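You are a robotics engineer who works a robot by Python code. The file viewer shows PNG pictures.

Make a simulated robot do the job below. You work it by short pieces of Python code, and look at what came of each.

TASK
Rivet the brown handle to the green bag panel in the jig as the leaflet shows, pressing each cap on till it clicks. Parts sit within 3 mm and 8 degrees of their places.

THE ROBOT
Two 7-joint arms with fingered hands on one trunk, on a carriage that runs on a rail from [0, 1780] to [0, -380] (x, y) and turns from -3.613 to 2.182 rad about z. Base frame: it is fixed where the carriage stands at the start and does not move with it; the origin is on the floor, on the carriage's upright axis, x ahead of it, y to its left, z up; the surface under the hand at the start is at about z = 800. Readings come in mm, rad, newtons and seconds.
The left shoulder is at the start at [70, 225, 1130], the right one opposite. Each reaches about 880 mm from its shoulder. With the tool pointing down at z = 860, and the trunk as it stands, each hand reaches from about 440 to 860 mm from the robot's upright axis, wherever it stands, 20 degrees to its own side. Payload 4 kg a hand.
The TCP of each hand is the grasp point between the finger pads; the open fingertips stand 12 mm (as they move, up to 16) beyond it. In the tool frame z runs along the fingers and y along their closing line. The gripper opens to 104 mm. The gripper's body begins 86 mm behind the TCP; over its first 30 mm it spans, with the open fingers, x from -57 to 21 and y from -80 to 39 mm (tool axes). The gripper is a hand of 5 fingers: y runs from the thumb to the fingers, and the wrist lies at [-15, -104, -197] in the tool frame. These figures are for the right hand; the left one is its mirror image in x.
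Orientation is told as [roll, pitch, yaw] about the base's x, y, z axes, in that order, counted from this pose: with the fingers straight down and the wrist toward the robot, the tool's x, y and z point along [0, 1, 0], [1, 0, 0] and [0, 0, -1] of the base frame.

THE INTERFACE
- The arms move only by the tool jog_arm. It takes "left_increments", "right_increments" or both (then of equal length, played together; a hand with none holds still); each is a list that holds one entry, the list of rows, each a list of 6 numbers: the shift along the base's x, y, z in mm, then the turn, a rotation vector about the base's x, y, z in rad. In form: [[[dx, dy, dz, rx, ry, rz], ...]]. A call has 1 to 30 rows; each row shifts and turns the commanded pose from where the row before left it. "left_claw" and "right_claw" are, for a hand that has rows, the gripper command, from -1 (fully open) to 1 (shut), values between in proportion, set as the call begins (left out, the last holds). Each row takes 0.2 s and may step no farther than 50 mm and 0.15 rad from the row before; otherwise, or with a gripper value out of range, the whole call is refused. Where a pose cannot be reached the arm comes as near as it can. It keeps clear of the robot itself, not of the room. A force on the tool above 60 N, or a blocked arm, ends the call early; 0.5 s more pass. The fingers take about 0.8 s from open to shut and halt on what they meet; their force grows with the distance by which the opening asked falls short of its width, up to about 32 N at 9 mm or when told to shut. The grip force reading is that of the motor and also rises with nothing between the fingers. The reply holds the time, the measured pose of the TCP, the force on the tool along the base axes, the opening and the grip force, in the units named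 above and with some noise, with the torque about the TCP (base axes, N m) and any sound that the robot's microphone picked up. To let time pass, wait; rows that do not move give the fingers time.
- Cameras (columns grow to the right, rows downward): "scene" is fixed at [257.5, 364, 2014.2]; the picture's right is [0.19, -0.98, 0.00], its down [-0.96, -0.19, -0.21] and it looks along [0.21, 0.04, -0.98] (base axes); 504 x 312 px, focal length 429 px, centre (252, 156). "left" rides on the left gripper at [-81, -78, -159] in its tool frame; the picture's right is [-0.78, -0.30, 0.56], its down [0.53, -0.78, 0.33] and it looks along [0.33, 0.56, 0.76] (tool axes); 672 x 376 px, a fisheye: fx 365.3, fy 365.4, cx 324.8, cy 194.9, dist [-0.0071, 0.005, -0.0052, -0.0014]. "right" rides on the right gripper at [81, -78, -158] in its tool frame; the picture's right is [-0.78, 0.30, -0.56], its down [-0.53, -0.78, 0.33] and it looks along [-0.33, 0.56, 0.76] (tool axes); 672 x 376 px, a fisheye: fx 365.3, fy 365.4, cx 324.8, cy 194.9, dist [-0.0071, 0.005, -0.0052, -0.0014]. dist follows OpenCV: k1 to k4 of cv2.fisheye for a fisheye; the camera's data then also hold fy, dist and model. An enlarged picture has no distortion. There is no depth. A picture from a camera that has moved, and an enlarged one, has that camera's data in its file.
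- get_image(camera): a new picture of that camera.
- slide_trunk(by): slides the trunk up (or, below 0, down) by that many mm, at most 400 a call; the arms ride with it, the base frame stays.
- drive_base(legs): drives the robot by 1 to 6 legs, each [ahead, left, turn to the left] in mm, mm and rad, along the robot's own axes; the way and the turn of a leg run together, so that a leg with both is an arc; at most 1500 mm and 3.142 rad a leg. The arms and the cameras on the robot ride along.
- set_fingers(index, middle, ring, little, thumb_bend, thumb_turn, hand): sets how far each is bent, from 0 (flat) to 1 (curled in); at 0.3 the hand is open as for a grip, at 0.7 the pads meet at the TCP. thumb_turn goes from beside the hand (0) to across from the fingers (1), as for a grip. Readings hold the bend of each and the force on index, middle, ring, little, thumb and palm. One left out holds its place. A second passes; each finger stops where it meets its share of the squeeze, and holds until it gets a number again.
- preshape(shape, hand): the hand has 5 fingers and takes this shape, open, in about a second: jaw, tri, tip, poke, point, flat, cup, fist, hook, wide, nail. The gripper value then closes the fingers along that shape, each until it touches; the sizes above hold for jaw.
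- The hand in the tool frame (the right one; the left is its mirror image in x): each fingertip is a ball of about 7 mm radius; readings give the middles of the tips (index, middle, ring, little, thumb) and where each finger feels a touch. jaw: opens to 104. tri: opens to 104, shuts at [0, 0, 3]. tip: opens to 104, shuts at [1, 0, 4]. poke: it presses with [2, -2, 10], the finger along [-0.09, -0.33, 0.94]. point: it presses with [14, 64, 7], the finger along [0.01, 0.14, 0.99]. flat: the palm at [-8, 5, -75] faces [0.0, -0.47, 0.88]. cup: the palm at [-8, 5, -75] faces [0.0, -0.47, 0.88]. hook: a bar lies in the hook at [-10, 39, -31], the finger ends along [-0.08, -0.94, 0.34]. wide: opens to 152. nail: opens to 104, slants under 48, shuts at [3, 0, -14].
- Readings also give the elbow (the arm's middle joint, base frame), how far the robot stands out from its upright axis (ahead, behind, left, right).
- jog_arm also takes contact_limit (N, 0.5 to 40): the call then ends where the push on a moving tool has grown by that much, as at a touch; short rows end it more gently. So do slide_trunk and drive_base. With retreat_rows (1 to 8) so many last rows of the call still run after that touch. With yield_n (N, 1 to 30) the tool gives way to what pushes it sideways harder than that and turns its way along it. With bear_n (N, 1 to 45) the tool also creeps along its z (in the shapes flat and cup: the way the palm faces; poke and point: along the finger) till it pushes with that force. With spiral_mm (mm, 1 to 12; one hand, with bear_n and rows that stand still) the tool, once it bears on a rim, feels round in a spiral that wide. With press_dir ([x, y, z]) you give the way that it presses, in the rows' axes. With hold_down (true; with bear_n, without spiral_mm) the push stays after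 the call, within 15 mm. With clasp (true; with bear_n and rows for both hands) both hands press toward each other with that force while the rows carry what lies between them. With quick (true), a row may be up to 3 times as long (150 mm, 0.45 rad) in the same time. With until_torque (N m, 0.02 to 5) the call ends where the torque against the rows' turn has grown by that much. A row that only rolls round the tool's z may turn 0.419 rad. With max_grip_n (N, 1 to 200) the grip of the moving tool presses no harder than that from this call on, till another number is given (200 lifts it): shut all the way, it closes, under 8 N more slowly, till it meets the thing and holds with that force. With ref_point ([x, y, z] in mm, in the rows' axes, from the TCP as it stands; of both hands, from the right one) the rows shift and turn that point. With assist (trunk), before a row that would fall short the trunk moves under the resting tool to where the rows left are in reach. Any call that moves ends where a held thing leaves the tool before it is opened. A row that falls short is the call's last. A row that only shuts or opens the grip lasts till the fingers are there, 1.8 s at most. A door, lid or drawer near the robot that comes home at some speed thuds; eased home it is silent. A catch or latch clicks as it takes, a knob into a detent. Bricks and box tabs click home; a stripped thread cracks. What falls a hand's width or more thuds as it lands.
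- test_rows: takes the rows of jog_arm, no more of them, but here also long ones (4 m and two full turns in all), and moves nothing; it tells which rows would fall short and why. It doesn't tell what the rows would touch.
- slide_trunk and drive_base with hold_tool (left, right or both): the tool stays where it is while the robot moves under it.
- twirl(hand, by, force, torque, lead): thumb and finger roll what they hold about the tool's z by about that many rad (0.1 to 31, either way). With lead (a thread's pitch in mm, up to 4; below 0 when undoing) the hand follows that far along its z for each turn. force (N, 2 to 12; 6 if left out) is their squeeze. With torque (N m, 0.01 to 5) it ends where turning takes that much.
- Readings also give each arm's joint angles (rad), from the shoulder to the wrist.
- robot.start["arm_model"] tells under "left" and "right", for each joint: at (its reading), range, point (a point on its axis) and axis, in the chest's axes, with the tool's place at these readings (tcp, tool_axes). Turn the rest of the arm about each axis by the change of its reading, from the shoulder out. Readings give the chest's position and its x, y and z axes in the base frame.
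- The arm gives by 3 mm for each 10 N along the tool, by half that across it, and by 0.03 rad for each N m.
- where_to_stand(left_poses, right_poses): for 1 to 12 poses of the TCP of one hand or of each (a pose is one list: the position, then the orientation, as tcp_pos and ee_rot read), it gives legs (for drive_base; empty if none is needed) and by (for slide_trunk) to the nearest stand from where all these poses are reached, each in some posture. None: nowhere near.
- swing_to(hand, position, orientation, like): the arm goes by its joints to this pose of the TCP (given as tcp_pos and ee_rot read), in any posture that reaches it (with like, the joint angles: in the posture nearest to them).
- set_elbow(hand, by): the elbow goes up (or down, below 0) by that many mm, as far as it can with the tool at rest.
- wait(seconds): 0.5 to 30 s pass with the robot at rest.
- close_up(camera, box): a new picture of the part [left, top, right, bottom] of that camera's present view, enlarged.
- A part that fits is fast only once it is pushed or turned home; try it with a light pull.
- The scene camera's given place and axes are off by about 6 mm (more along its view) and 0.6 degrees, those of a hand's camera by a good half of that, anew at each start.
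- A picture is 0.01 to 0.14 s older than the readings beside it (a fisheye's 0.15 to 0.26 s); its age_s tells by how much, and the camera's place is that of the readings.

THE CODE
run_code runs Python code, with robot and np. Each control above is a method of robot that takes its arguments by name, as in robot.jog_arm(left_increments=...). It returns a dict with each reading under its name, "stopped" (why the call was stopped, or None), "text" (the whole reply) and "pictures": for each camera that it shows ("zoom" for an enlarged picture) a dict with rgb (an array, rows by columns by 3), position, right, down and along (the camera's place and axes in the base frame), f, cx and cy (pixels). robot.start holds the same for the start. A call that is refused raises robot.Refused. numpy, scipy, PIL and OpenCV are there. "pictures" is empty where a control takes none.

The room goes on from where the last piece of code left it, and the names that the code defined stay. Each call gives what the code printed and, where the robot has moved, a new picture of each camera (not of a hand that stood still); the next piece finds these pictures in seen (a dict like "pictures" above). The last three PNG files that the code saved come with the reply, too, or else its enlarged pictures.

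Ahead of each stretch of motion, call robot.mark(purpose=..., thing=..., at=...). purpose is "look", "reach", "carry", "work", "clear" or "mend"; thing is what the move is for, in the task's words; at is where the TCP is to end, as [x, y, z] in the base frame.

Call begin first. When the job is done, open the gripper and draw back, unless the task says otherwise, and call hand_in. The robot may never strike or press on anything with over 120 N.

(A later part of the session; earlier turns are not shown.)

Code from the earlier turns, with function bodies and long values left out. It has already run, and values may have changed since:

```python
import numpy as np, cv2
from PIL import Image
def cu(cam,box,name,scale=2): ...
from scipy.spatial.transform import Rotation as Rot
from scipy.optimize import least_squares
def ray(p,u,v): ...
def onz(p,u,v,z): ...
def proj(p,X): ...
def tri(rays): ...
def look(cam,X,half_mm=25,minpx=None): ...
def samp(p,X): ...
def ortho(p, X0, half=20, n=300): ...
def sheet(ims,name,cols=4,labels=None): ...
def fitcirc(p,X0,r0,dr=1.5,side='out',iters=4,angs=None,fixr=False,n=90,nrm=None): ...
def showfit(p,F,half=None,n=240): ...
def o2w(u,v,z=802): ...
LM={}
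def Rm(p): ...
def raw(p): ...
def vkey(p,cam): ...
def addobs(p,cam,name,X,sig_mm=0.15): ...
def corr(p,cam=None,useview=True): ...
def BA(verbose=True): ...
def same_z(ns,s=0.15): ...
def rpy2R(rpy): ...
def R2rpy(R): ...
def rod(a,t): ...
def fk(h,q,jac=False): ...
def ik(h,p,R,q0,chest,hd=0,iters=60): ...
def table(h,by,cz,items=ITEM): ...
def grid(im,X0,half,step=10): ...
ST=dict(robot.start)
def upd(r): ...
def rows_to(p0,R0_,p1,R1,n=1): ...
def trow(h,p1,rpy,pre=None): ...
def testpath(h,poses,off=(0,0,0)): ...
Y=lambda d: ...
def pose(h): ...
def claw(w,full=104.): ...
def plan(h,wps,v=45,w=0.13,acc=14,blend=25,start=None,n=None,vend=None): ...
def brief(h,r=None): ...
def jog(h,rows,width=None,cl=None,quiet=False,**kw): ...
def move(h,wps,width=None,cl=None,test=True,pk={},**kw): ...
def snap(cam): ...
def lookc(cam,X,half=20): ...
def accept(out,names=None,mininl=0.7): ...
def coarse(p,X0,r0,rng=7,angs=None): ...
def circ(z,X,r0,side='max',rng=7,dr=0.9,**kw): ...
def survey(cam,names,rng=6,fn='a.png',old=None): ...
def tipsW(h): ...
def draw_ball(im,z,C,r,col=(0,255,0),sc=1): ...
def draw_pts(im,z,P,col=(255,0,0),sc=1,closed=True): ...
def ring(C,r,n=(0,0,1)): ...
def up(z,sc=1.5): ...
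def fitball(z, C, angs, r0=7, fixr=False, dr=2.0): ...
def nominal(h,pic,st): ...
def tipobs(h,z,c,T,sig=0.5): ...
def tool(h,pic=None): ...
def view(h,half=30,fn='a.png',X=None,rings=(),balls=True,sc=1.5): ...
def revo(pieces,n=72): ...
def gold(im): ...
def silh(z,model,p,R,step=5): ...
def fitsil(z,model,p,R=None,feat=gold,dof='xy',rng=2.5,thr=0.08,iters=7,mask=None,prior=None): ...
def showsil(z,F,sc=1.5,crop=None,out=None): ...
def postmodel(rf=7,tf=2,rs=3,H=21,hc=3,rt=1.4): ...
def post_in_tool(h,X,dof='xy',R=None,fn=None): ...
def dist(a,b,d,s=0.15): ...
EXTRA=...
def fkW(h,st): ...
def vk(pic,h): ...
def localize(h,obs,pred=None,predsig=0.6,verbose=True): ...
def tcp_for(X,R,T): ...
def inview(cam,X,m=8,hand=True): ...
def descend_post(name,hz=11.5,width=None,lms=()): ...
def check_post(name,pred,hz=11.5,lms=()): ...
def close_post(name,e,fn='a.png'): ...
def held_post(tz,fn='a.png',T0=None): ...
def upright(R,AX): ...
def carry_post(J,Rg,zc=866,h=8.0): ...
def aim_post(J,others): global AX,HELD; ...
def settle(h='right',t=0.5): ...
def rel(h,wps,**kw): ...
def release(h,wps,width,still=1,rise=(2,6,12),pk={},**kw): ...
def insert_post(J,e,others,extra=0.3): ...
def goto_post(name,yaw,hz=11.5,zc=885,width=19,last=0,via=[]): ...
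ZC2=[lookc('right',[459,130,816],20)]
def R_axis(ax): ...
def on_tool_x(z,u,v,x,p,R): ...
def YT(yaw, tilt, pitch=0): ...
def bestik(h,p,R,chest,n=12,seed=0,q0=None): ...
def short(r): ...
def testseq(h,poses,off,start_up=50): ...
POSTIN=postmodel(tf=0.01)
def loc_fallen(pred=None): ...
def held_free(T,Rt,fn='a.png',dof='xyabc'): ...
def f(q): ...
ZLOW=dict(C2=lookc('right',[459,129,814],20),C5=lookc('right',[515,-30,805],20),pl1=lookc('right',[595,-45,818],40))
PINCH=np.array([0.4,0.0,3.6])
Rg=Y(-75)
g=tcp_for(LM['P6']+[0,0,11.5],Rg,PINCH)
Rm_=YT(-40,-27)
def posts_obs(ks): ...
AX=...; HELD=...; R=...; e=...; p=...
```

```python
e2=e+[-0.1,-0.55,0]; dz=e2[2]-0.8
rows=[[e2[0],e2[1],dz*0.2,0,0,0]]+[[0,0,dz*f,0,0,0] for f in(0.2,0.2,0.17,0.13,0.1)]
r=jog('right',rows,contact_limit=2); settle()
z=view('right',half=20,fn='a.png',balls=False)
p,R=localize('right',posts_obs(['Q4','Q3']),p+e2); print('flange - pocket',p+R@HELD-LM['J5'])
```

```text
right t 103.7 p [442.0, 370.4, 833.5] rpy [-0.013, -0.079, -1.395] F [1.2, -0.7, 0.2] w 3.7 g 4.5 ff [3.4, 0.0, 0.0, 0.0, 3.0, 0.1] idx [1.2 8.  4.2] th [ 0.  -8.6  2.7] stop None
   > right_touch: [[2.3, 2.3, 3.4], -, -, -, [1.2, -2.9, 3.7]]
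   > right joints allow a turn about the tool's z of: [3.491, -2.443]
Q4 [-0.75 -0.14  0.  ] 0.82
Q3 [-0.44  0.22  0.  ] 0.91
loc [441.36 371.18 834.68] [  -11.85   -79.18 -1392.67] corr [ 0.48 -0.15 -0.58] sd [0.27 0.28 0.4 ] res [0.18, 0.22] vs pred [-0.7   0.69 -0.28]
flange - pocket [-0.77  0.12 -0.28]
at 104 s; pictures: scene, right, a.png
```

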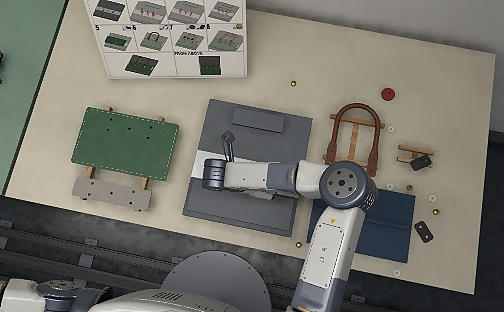

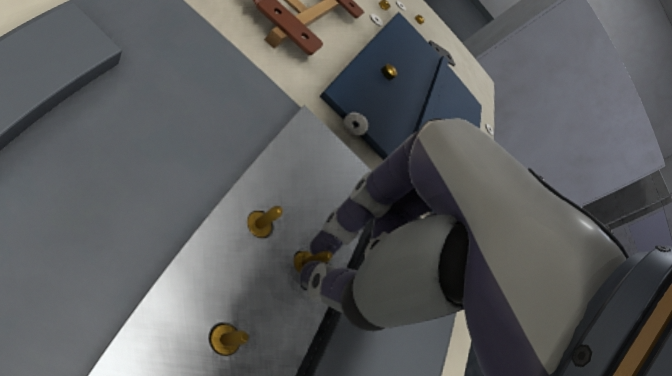

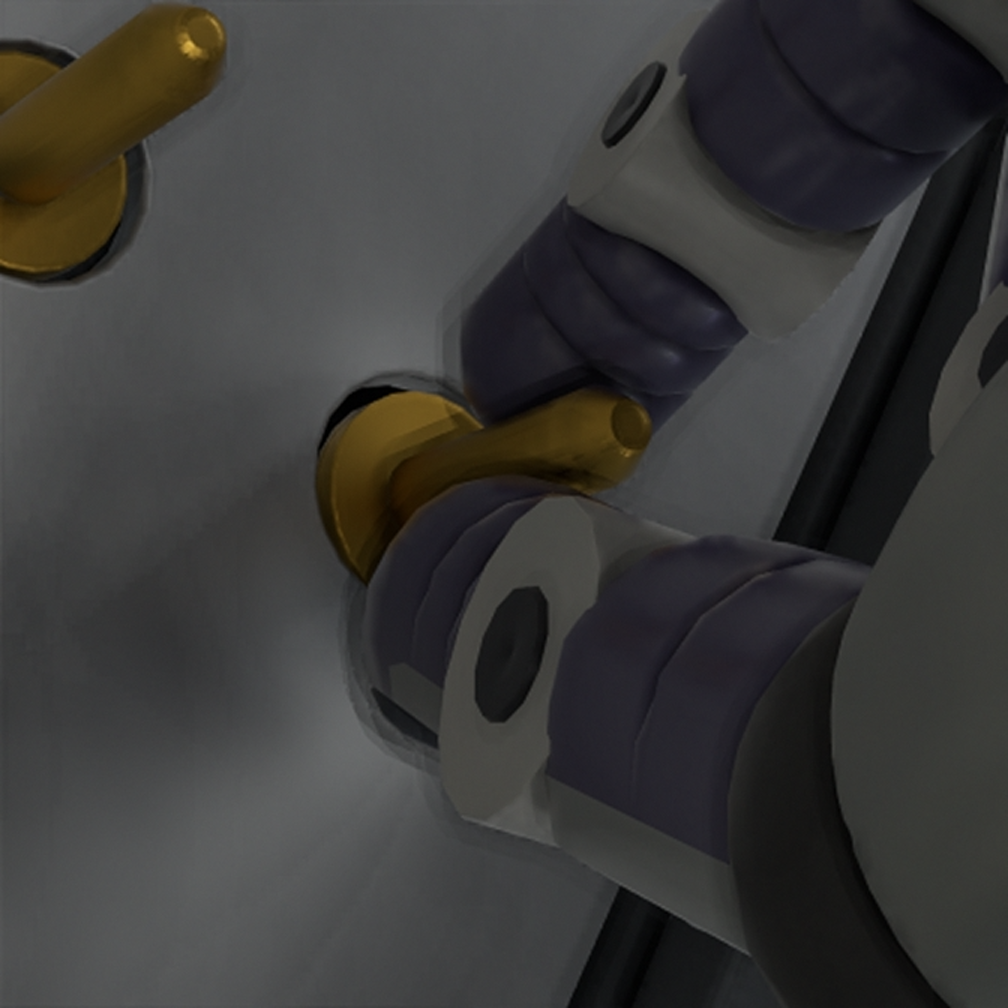

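```python
r=jog('right',[[0.6,-0.6,-0.4,0,0,0]],contact_limit=2,quiet=True); snap('right')
robot.mark(purpose='reach',thing='washer',at=[507,24,800])
p,R=tool('right')
r=release('right',[(np.r_[p[:2],882],None),([507.5,24,882],Y(-85)),([507.5,24,868],Y(-85))],20,pk=dict(v=46,acc=11,blend=25))
r=upd(robot.preshape(shape='nail',hand='right')); brief('right',r); print(ST['right_fingertips'],ST['right_bend'])
snap('scene'); zs=lookc('scene',[460,430,822],45); Image.fromarray(up(zs,2.5)).save('b.png')
for i in '12345':
    zq=lookc('scene',LM['J'+i],10); F=circ(zq,LM['J'+i],6.85,rng=1.5,dr=0.5); print(i,F['c']-LM['J'+i],round(F['r'],2),round(F['inl'],2))
    if i=='5': addobs(zq,'scene','Q5',F['c'],0.15); EXTRA.append(lambda L,C:(L['Q5'][2]-L['J5'][2])/0.3)
```

```text
right t 109.6 p [507.5, 22.1, 867.2] rpy [-0.005, -0.004, -1.488] F [0.1, -0.3, -0.8] w 18.7 g 0.0 ff [0.0, 0.0, 0.0, 0.0, 0.0, 0.0] idx [ 0.4 16.8  3.1] th [  0.3 -17.4   3.2] stop None
   > right joints allow a turn about the tool's z of: [4.363, -1.571]
  cam-tool [506.97  22.87 867.3 ] [   -5.46    -3.19 -1485.25]
right t 111.0 p [507.6, 22.4, 867.6] rpy [-0.005, -0.003, -1.488] F [-0.1, -0.1, 0.5] w 99.0 g 0.0 ff [0.0, 0.2, 0.1, 0.0, 0.0, 0.0] idx [-0.2 58.1  2.3] th [  0.1 -57.7   1.6] stop None
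[[-0.2, 58.1, 2.3], [-9.2, -2.2, -46.0], [-24.1, -7.0, -54.9], [-36.5, -7.9, -60.8], [0.1, -57.7, 1.6]] [0.3, 0.93, 0.95, 0.96, 0.3, 0.99]
1 [-0.35  0.14  0.  ] 6.85 0.87
2 [-0.48  0.28  0.  ] 6.87 0.68
3 [-0.5  -0.02  0.  ] 6.83 0.81
4 [0.73 0.6  0.  ] 7.02 0.81
5 [0.32 0.09 0.  ] 6.81 0.97
at 111 s; pictures: scene, right, b.png
```

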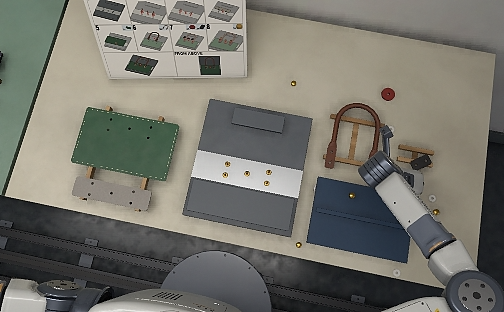

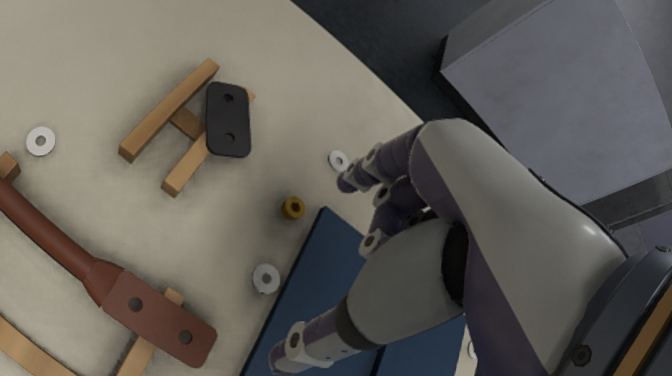

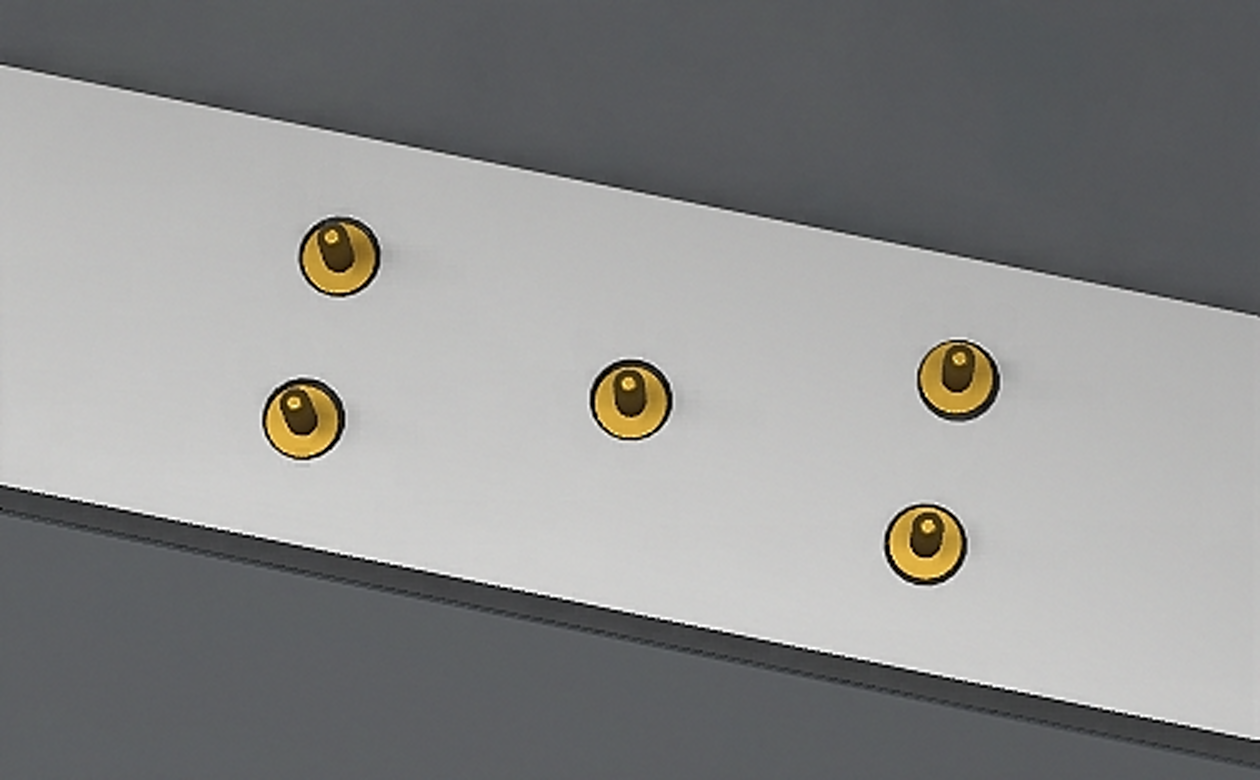

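```python
snap('right')
o=survey('right',['W1','W2','H3','H4'],fn='b.png'); accept(o)
ZPL=[lookc('right',[595,-45,818],40)]
_=BA(['W2','Q5'])
r=rel('right',[([LM['W2'][0],LM['W2'][1],821],Y(-85))],width=30,pk=dict(v=14,acc=5))
print(ST['right_fingertips'],ST['right_bend'])
z=view('right',half=38,fn='a.png',X=tool('right')[0]+[0,0,0])
```

```text
W1 [677.29  43.92 802.41] d [-0.15  0.04] r 9.93 inl 1.0
W2 [507.76  23.8  802.44] d [0.25 0.04] r 9.94 inl 1.0
H3 [570.33  85.74 817.98] d [-0.01 -0.01] r 4.05 inl 0.92
H4 [538.49  85.64 817.98] d [ 0.08 -0.11] r 4.06 inl 0.74
cost 33.0 n 111 rms 0.05 worst [('right', 'F', np.float64(0.28)), ('right', 'P1', np.float64(0.25)), ('right', 'Q2', np.float64(0.2)), ('right', 'P3', np.float64(0.2))]
scene [ 0.72  0.29 -5.77] [  3.95 -10.72  -5.77] sd [1.74 2.81 1.18] [2.3  1.36 1.54]
left [-2.83 -1.89 -1.49] [ 5.08  0.55 -1.11] sd [1.33 1.24 1.32] [2.21 2.28 1.94]
right [-1.53  2.75  7.7 ] [ 1.46 -1.06  0.49] sd [0.41 0.45 0.89] [1.38 1.44 1.55]
Q5 [443.66 370.61 820.28] +- [0.58 0.54 1.  ] 1
W2 [507.51  23.71 802.32] +- [0.5  0.53 0.95] 6
right t 112.7 p [507.5, 24.3, 820.1] rpy [0.001, -0.005, -1.488] F [0.2, -0.2, -0.5] w 31.7 g 0.1 ff [0.0, 0.0, 0.0, 0.0, 0.0, 0.1] idx [  1.4  21.8 -14.5] th [  0.5 -22.9 -14.7] stop None
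   > right joints allow a turn about the tool's z of: [4.363, -1.571]
  cam-tool [506.71  24.36 820.85] [    2.54    -1.96 -1486.43]
[[1.4, 21.8, -14.5], [-8.3, -4.1, -47.7], [-24.1, -7.0, -54.9], [-37.0, -8.9, -61.3], [2.1, -22.7, -15.1]] [0.7, 0.93, 0.95, 0.96, 0.5, 1.0]
at 113 s; pictures: scene, right, b.png, a.png
```

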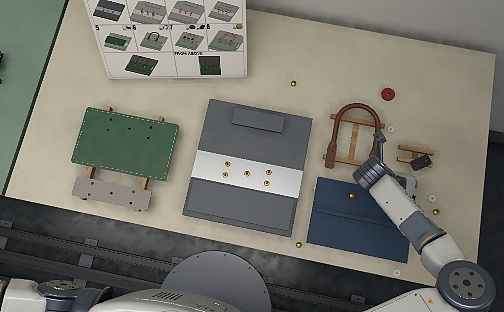

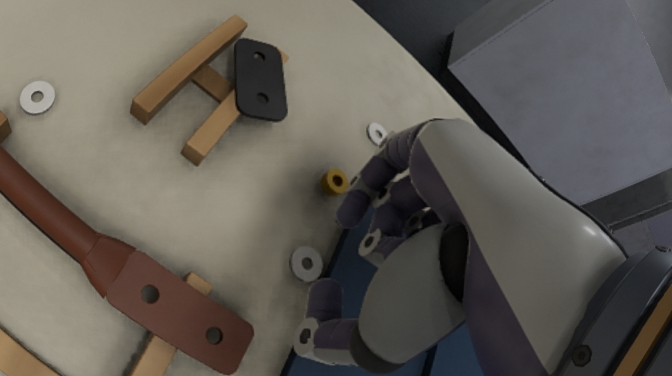

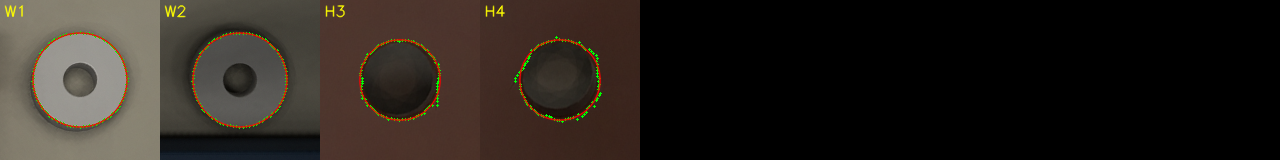

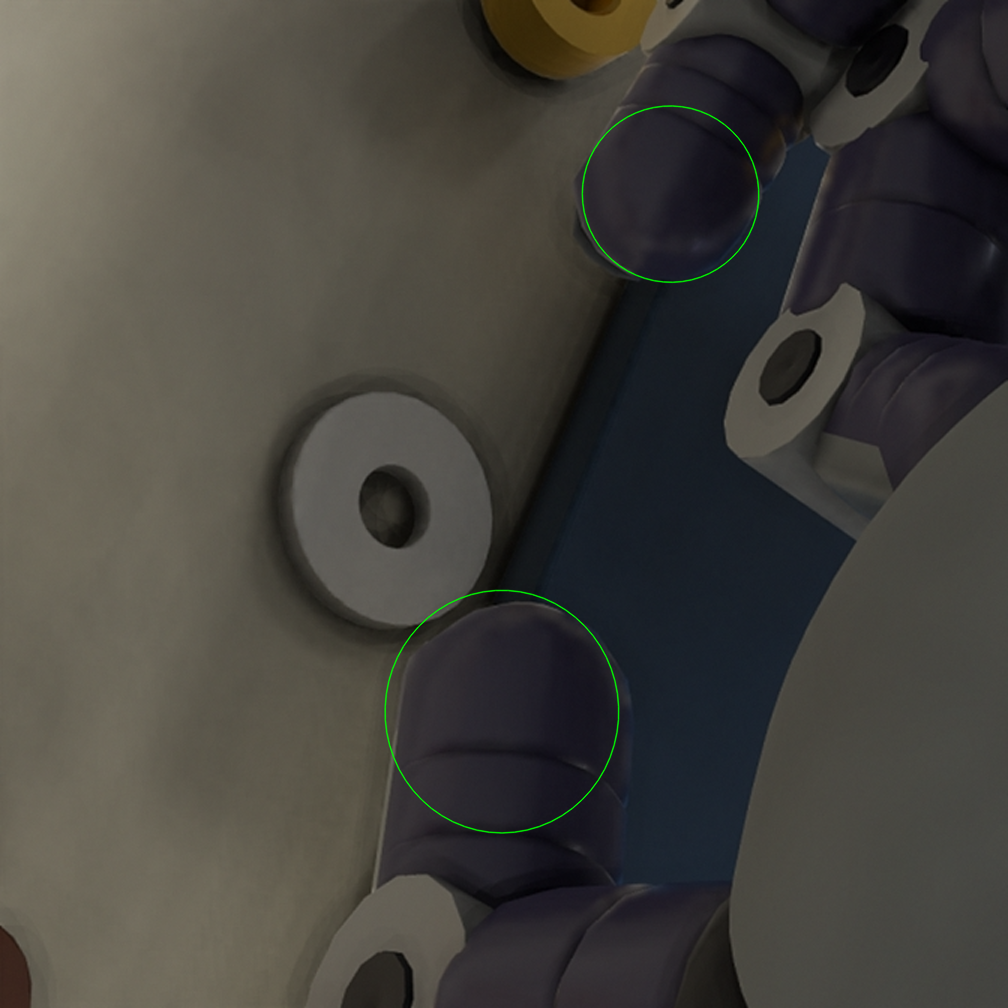

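```python
p,R=tool('right')
r=robot.close_up(camera='right',box=[300,140,412,252]); zi=corr(r['pictures']['zoom'],'right'); Image.fromarray(up(zi)).save('a.png')
r=robot.close_up(camera='right',box=[270,264,382,376]); zth=corr(r['pictures']['zoom'],'right'); Image.fromarray(up(zth)).save('b.png')
sheet([up(ZLOW[k],0.95) for k in ZLOW],'low2.png',3)
```

```text
at 113 s; pictures: a.png, b.png, low2.png
```

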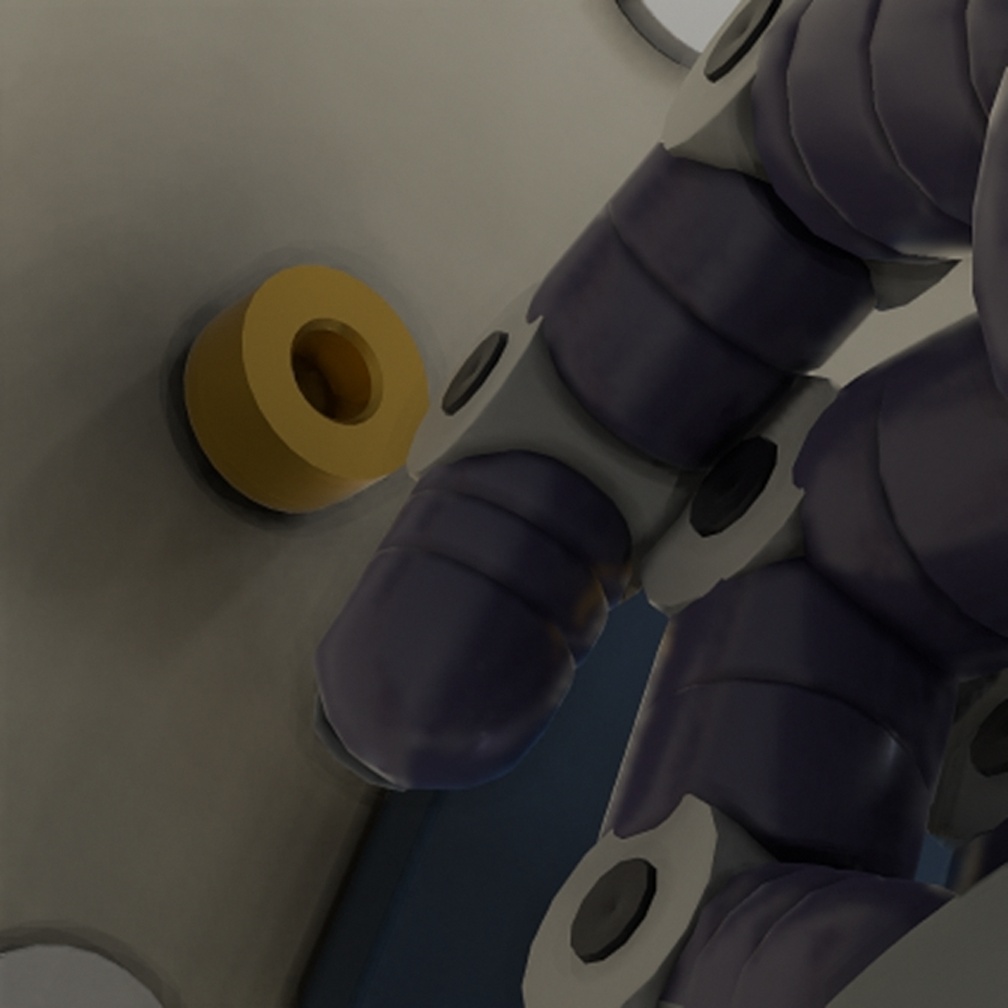

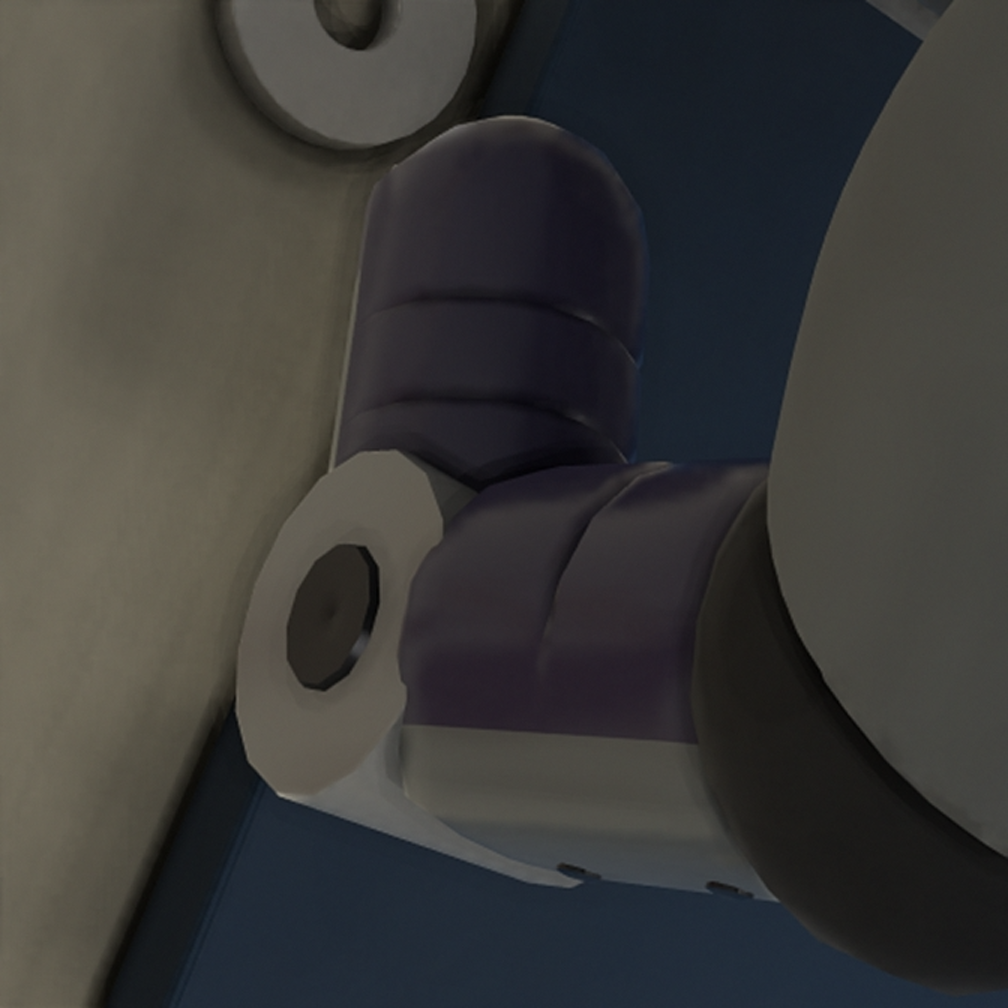

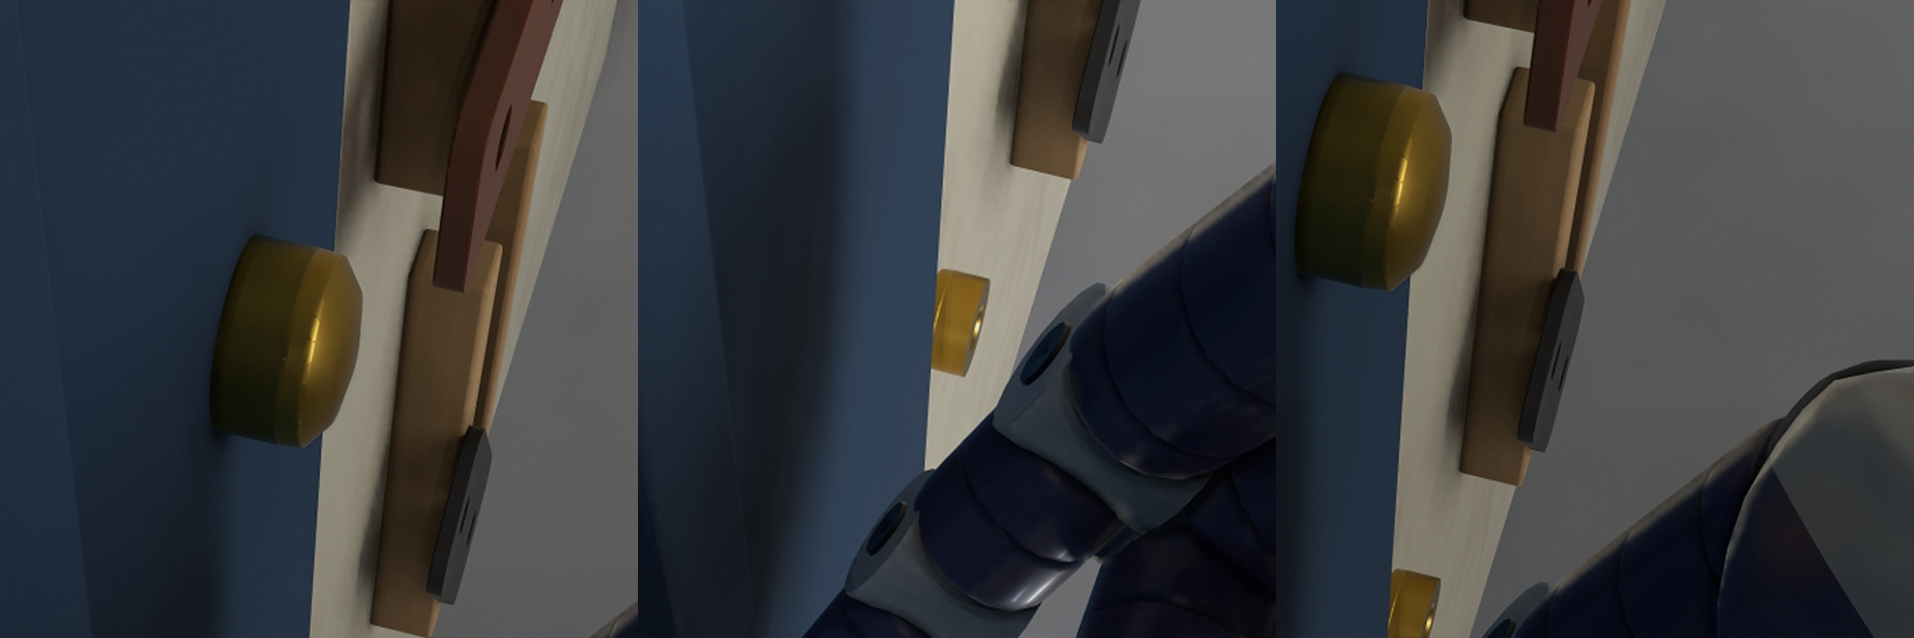

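```python
for x in(8.5,10):
    print('index dip',on_tool_x(zi,476/1.5,372/1.5,x,p,R),'pip',on_tool_x(zi,745/1.5,35/1.5,x+3,p,R),'thumb ip',on_tool_x(zth,332/1.5,616/1.5,x+2,p,R),'ip bottom',on_tool_x(zth,237/1.5,690/1.5,x+1.5,p,R))
def capmodel(r=8,h=8,hd=2.5):
    Rr=(r*r+hd*hd)/(2*hd)
    return revo([[(r,0),(r,h)]+[(q,h+hd-(Rr-np.sqrt(Rr*Rr-q*q))) for q in(r*.85,r*.7,r*.5,r*.25,0.05)]])
zc=corr(ZC2[1]); zl_=corr(ZLOW['C2'])
best=[]
for h in(7,8,9):
  for hd in(2,2.5,3):
    m=capmodel(8,h,hd); F=fitsil(zc,m,[459,129,809],rng=4,thr=0.05); F_=fitsil(zl_,m,F['p'],dof='xz',rng=4,thr=0.05)
    print(h,hd,F['p'],round(F['inl'],2),F_['p'],round(F_['inl'],2))
F=circ(zi,[515,-29.7,810.5],8,rng=4); print('C5 top',F['c'],F['r'],F['inl'])
addobs(zi,'right','C5',F['c']); _=BA(['C5'])
```

```text
index dip [  8.5   37.06 -19.56] pip [ 11.5   48.21 -42.41] thumb ip [ 10.5  -46.79 -26.46] ip bottom [ 10.   -50.   -18.73]
index dip [ 10.    34.61 -22.37] pip [ 13.    45.41 -44.84] thumb ip [ 12.   -47.45 -29.21] ip bottom [ 11.5  -50.59 -21.62]
7 2 [459.35 127.56 809.  ] 0.45 [459.7  127.56 807.66] 0.56
7 2.5 [459.35 127.56 809.  ] 0.45 [459.68 127.56 807.66] 0.55
7 3 [459.35 127.56 809.  ] 0.45 [459.69 127.56 807.69] 0.72
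8 2 [459.36 127.56 809.  ] 0.44 [459.75 127.56 807.62] 0.74
8 2.5 [459.36 127.56 809.  ] 0.44 [459.76 127.56 807.58] 0.54
8 3 [459.36 127.56 809.  ] 0.44 [459.74 127.56 807.62] 0.52
9 2 [459.36 127.56 809.  ] 0.46 [459.72 127.56 807.63] 0.53
9 2.5 [459.36 127.56 809.  ] 0.46 [459.71 127.56 807.63] 0.51
9 3 [459.36 127.56 809.  ] 0.46 [459.71 127.56 807.63] 0.48
C5 top [514.27 -30.88 810.5 ] 7.952184275899863 0.8777777777777778
cost 33.9 n 112 rms 0.05 worst [('right', 'F', np.float64(0.28)), ('right', 'P1', np.float64(0.24)), ('right', 'Q2', np.float64(0.2)), ('right', 'P3', np.float64(0.2))]
scene [ 0.65  0.16 -5.92] [  3.83 -10.65  -5.62] sd [1.73 2.81 1.18] [2.3  1.36 1.53]
left [-2.93 -1.91 -1.56] [ 5.18  0.68 -1.02] sd [1.32 1.24 1.32] [2.21 2.27 1.94]
right [-1.55  2.74  7.59] [ 1.35 -0.92  0.54] sd [0.41 0.45 0.88] [1.38 1.43 1.55]
C5 [515.16 -29.97 809.95] +- [0.53 0.57 0.99] 4
at 113 s; pictures: none, as the robot has not moved
```

```python
NAIL=np.array([1.4,-0.3,-7.0])
def washer_obs(k,X=None,rng=4):
    X=LM[k] if X is None else X
    z=lookc('right',X,20); F=circ(z,X,9.95,rng=rng); return z,F
def loc_on(k,others=(),pred=None,fn='b.png'):
    z,F=washer_obs(k); print(k,F['c']-LM[k],round(F['r'],2),round(F['inl'],2))
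    o=survey('right',others,fn=fn) if others else {}
    sheet([showfit(z,F,n=240)]+[showfit(*o[j],n=240) for j in o],fn,6)
    return localize('right',[(z,F['c'],LM[k],0.1)]+[(o[j][0],o[j][1]['c'],LM[j],0.2) for j in o if o[j][1]['inl']>0.7],pred)
def touch_down(target_xy,Rg,width,surf,lim=3,T=None):
    T=NAIL if T is None else T
    p,R=tool('right'); g=tcp_for([target_xy[0],target_xy[1],surf],Rg,T); d=g-p
    rv=Rot.from_matrix(Rg@R.T).as_rotvec(); H=-d[2]
    n=max(2,int(np.ceil((H-2.5)/5)))
    rows=[[d[0]/2*(i<2),d[1]/2*(i<2),-(H-2.5)/n]+list(rv/2*(i<2)) for i in range(n)]+[[0,0,-1.5,0,0,0]]*4
    return jog('right',rows,width=width,contact_limit=lim)
p,R=loc_on('W2',['W1','H3','H4'])
r=touch_down(LM['W2'],Y(-87),27,800.4); settle()
p,R=loc_on('W2',['W1','H3','H4']); print('washer in tool',(LM['W2']-p)@R)
z=view('right',half=30,fn='a.png',X=p+[0,0,8],balls=False)
```

```text
W2 [-0.04 -0.07  0.  ] 9.97 0.97
W1 [677.48  43.64 802.49] d [ 0.14 -0.16] r 9.96 inl 1.0
H3 [570.2   85.66 818.1 ] d [-0.02 -0.06] r 4.07 inl 0.86
H4 [538.2   85.59 818.09] d [-0.1  -0.12] r 4.07 inl 0.8
loc [507.5   25.08 820.03] [    2.01    -2.5  -1486.73] corr [ 0.88  0.79 -0.91] sd [0.24 0.23 0.24] res [0.02, 0.09, 0.06, 0.02] 
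right t 115.8 p [505.5, 21.1, 792.7] rpy [0.001, -0.001, -1.517] F [0.9, 0.0, 0.4] w 27.0 g 0.0 ff [0.8, 0.0, 0.0, 0.0, 0.0, 0.0] idx [  1.3  21.8 -14.9] th [  2.  -22.  -14.8] stop stopped in row 9 (right hand): the force on the tool changed by as much as was asked; the commanded pose now lies on the row's line, as far along as the tool got
   > right_touch: [[6.0, 17.4, -6.0], -, -, -, -]
   > right joints allow a turn about the tool's z of: [4.189, -1.571]
   > stopped in row 9 (right hand): the force on the tool changed by as much as was asked; the commanded pose now lies on the row's line, as far along as the tool got
W2 [0.13 0.22 0.  ] 10.03 0.84
W1 [677.86  43.71 802.49] d [ 0.52 -0.09] r 9.97 inl 1.0
H3 [570.54  85.96 818.1 ] d [0.33 0.24] r 4.08 inl 0.89
H4 [538.56  85.95 818.09] d [0.26 0.25] r 4.07 inl 0.83
loc [505.88  23.14 793.4 ] [    1.79    -0.51 -1515.82] corr [-0.34 -0.26 -0.3 ] sd [0.22 0.2  0.22] res [0.01, 0.06, 0.01, 0.03] 
washer in tool [ 1.57 -0.47 -9.1 ]
at 116 s; pictures: scene, right, b.png, a.png
```

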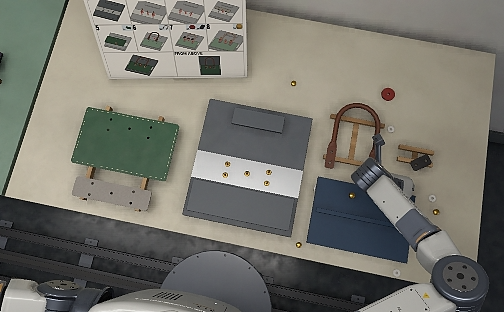

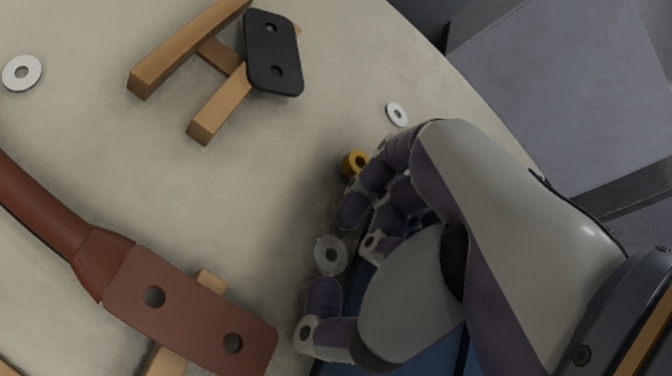

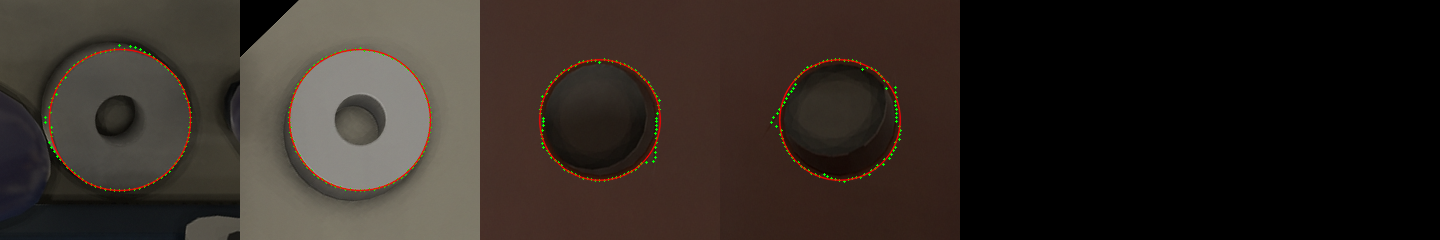

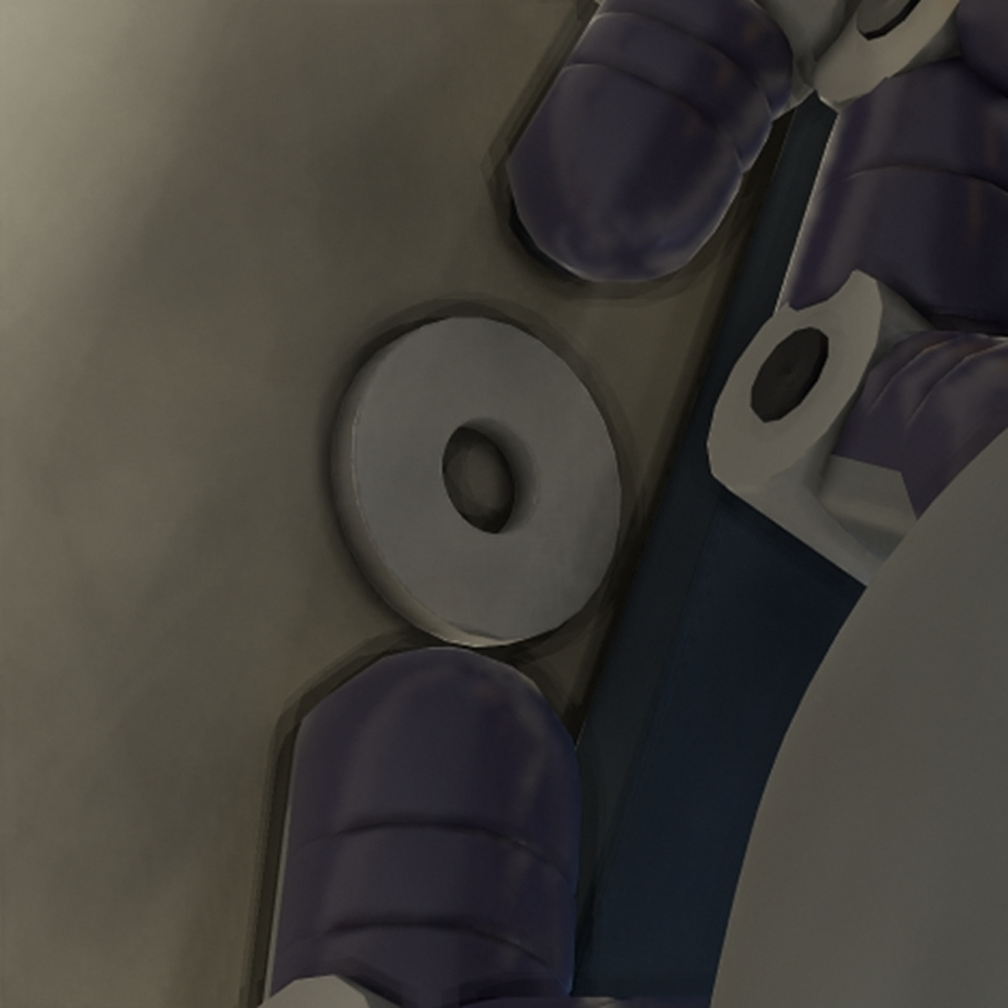

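```python
r=jog('right',[[0]*6]*4,cl=1,max_grip_n=5,bear_n=3); snap('right'); print(ST['right_fingertips'])
p,R=tool('right'); z=view('right',half=25,fn='a.png',X=p+[0,0,8],balls=False)
```

```text
right t 118.5 p [505.5, 21.5, 792.7] rpy [0.003, -0.001, -1.517] F [-0.4, 0.6, 2.7] w 14.0 g 4.9 ff [7.9, 0.0, 0.1, 0.0, 7.3, 0.0] idx [  2.9  13.4 -12.7] th [  2.7 -15.9 -14.5] stop None
   > left_mean force: [-0.18, -0.02, 0.06]
   > right_mean force: [0.07, 0.6, 3.27]
   > right_touch: [[1.5, 8.5, -7.9], -, -, -, [0.3, -11.2, -8.2]]
   > right joints allow a turn about the tool's z of: [4.189, -1.571]
[[2.9, 13.4, -12.7], [-8.8, -2.9, -57.3], [-24.7, -6.0, -63.8], [-35.9, -6.5, -69.1], [2.7, -15.9, -14.5]]
at 119 s; pictures: scene, right, a.png
```

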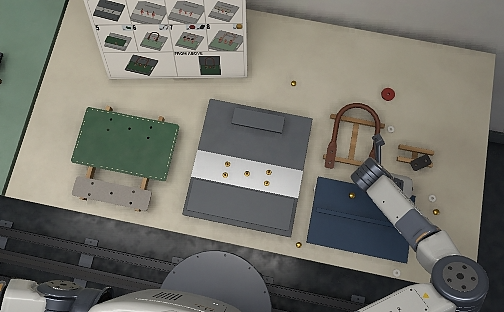

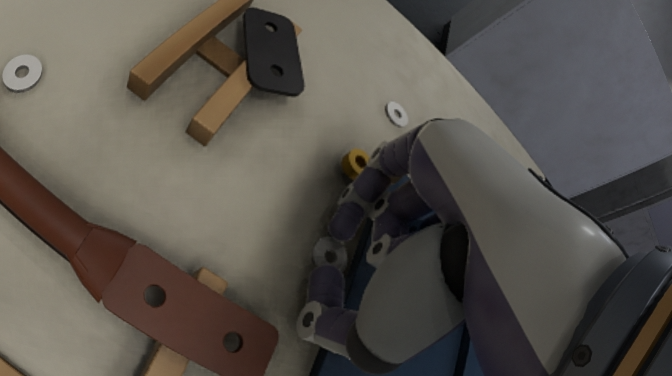

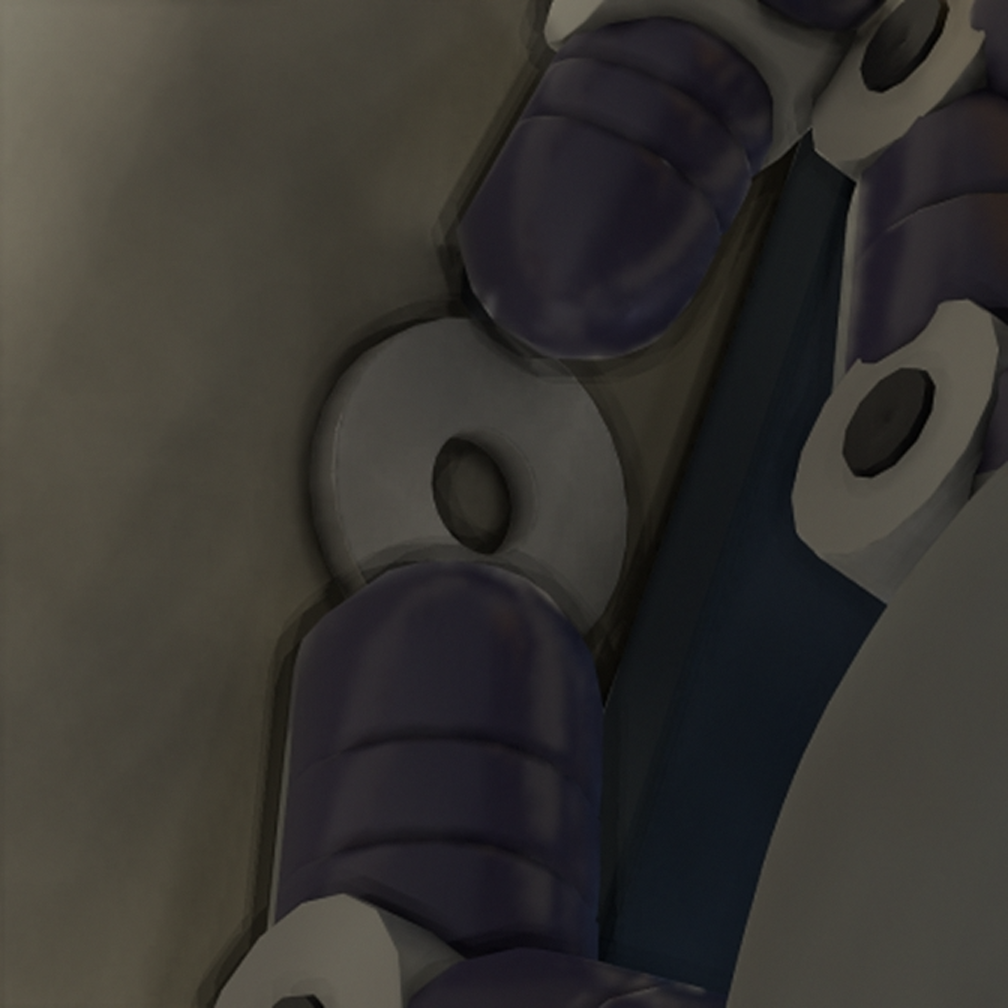

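```python
def ringfit(z,C,nrm,rings,dof='xyab',rng=1.2,fix_tool=None,iters=5):
    """fit coplanar circles (top face) : rings=[(r,angles,side)], returns centre, normal"""
    C=np.array(C,float); n=np.array(nrm,float)
    for it in range(iters):
        obs=[]
        for r0,an,side in rings:
            F=fitcirc(z,C,r0,dr=max(rng*0.7**it,0.5),side=side,iters=1,angs=an,fixr=True,nrm=n,n=50)
            for q in F['pts']: d=q-z['position']; obs.append((d/np.linalg.norm(d),r0))
        D=np.array([o[0] for o in obs]); rr=np.array([o[1] for o in obs]); idx=['xyzab'.index(c) for c in dof]
        def ap(q):
            d=np.zeros(5);d[idx]=q; return C+d[:3],Rot.from_rotvec([d[3],d[4],0]).apply(n)
        def f(q):
            c,m=ap(q); P=z['position']+D*(((c-z['position'])@m)/(D@m))[:,None]; return np.linalg.norm(P-c,axis=1)-rr
        s=least_squares(f,np.zeros(len(idx)),loss='cauchy',f_scale=0.1,x_scale=np.array([1,1,1,.05,.05])[idx]); C,n=ap(s.x)
    return dict(c=C,n=n,inl=float((np.abs(s.fun)<0.15).mean()),D=D)
def showring(z,F,rs,sc=1.5):
    im=up(z,sc)
    for d in F['D']:
        u=proj(z,z['position']+d*200)*sc; cv2.circle(im,(int(u[0]),int(u[1])),2,(0,255,0),-1)
    for r_ in rs: draw_pts(im,z,ring(F['c'],r_,F['n']),sc=sc)
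    return im
def held_washer(T,nT=(0,0,-1.),fn='a.png',dof='xyab'):
    p,R=tool('right'); z=lookc('right',p+R@T,20)
    a0=np.degrees(np.arctan2(R[1,0],R[0,0]))   # base angle of tool x
    C=coarse(z,p+R@T,9.95,2.5)
    F=ringfit(z,C,R@np.array(nT),[(9.95,(a0-65,a0+45),'in'),(9.95,(a0+130,a0+215),'max'),(3.5,(a0-120,a0+60),'out')],dof)
    Image.fromarray(showring(z,F,[9.95,3.5])).save(fn)
    T2=(F['c']-p)@R; print('washer in tool',T2,'tilt deg',np.degrees(F['n'][:2]),'inl',round(F['inl'],2)); return T2,F['n']@R
robot.mark(purpose='carry',thing='washer',at=[474,490,821])
r=jog('right',[[0,0,8,0,0,0]]*2); settle(); brief('right')
WT,WN=held_washer(np.array([1.6,-1.2,-9.2]))
```

```text
right t 119.3 p [505.7, 24.0, 809.2] rpy [0.001, 0.001, -1.517] F [-0.5, 0.0, 0.2] w 13.4 g 4.5 ff [5.7, 0.0, 0.1, 0.0, 5.8, 0.0] idx [  2.9  13.4 -12.7] th [  2.7 -15.9 -14.5] stop None
   > right_touch: [[0.8, 9.1, -8.5], -, -, -, [1.0, -10.7, -6.9]]
   > right joints allow a turn about the tool's z of: [4.189, -1.571]
right t 119.8 p [505.8, 24.0, 809.4] rpy [0.001, 0.001, -1.517] F [-0.5, 0.1, -1.0] w 13.4 g 5.0 ff [5.8, 0.0, 0.1, 0.1, 5.8, 0.0] idx [  2.9  13.4 -12.7] th [  2.7 -15.9 -14.5] stop None
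washer in tool [ 1.66 -1.45 -9.2 ] tilt deg [0.29 0.27] inl 0.82
at 120 s; pictures: scene, right, a.png
```

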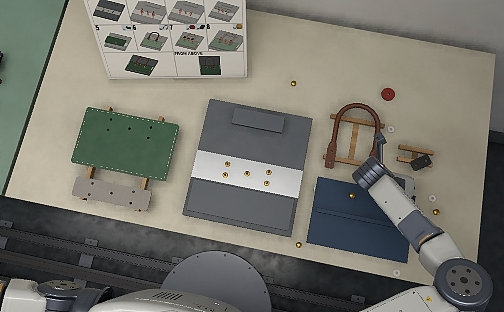

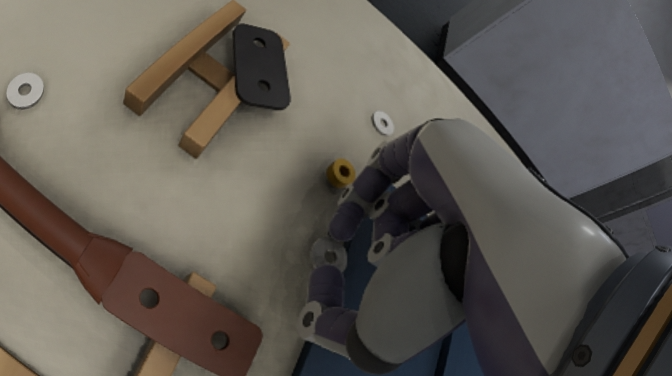

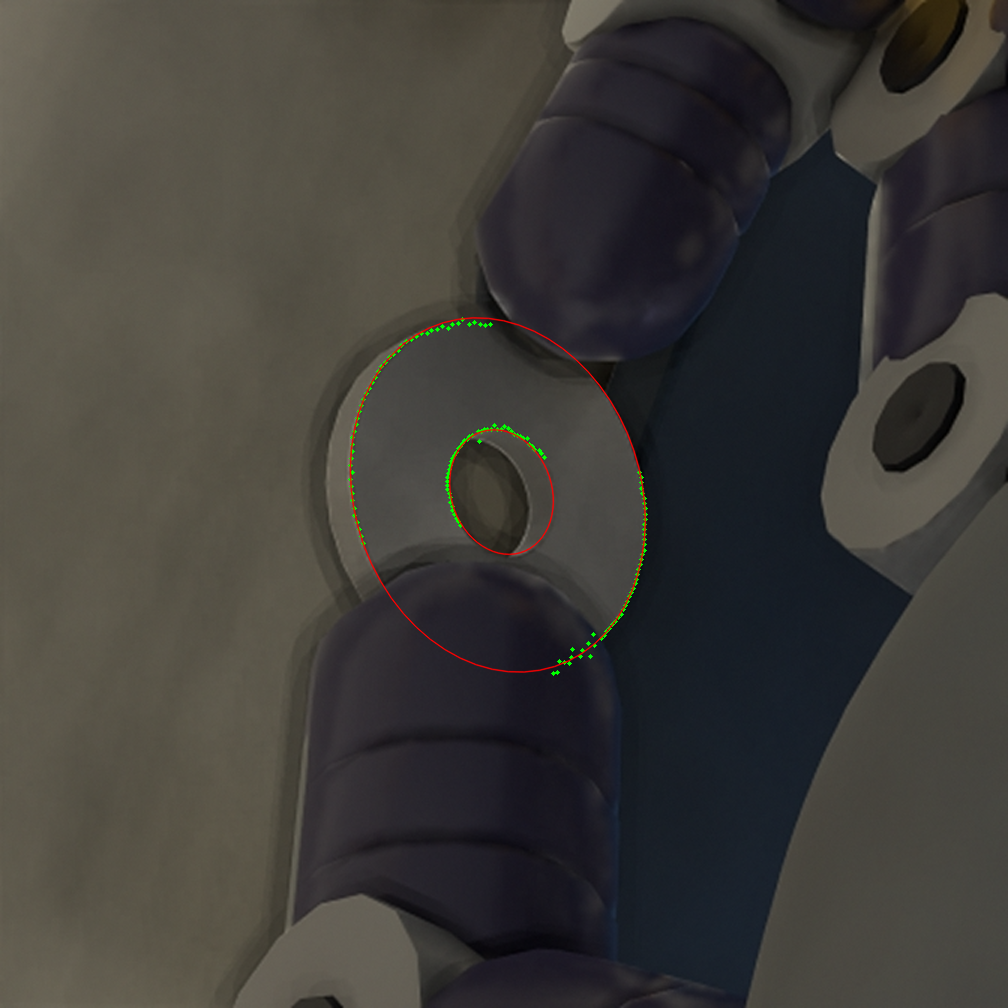

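```python
PTOP=21.0
def carry_washer(Q,yaw=-87,zc=858,gap=4.0):
    p,R=tool('right'); Rg=Y(yaw); n=Rg@WN; Rg=Rot.from_rotvec(np.cross(n,[0,0,1.])).as_matrix()@Rg
    g=tcp_for(LM[Q]+[0,0,PTOP+2.3+gap],Rg,WT)
    return rel('right',[(np.r_[p[:2],zc],None),(np.r_[g[:2],zc],Rg),(g,Rg)],pk=dict(v=45,acc=10,blend=18))
def tip_obs(k,rng=2.5,model=None):
    """fit the visible part of a post; returns observation at the tip end"""
    zq=lookc('right',LM[k]+[0,0,12],20); F=fitsil(zq,model or POSTIN,LM[k],rng=rng); return zq,F
r=carry_washer('Q1')
WT,WN=held_washer(WT,WN)
obs=[];ims=[]
for k in('Q1','Q2','Q3','Q4','Q5'):
    if k=='Q1' or (inview('right',LM[k]) and inview('right',LM[k]+[0,0,20])):
        zq,F=tip_obs(k); print(k,F['p']-LM[k],round(F['inl'],2)); ims.append(showsil(zq,F,1.5,1.5,380))
        if F['inl']>0.3: obs.append((zq,F['p'],LM[k],0.15))
sheet(ims,'b.png',5)
p,R=localize('right',obs); e=LM['Q1']+[0,0,PTOP]-(p+R@WT); print('to go',e)
```

```text
right t 123.5 p [472.6, 488.0, 837.6] rpy [0.002, 0.006, -1.517] F [0.4, -0.4, 1.3] w 13.4 g 4.9 ff [5.6, 0.0, 0.0, 0.0, 5.5, 0.1] idx [  2.9  13.4 -12.7] th [  2.7 -15.9 -14.5] stop None
   > right_touch: [[2.0, 9.2, -8.5], -, -, -, [0.1, -10.5, -7.2]]
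   > right joints allow a turn about the tool's z of: [4.014, -2.967]
  cam-tool [473.42 487.2  837.03] [    5.35     6.97 -1515.68]
washer in tool [ 2.09 -1.49 -9.2 ] tilt deg [ 0.95 -0.26] inl 0.73
Q1 [0.7  0.67 0.  ] 0.36
Q4 [-0.02  0.41  0.  ] 0.71
loc [473.13 486.8  837.34] [    4.71     8.   -1514.59] corr [-0.27 -0.47  0.34] sd [0.32 0.3  0.42] res [0.27, 0.26] 
to go [-0.12  2.3  -5.15]
at 124 s; pictures: scene, right, a.png, b.png
```

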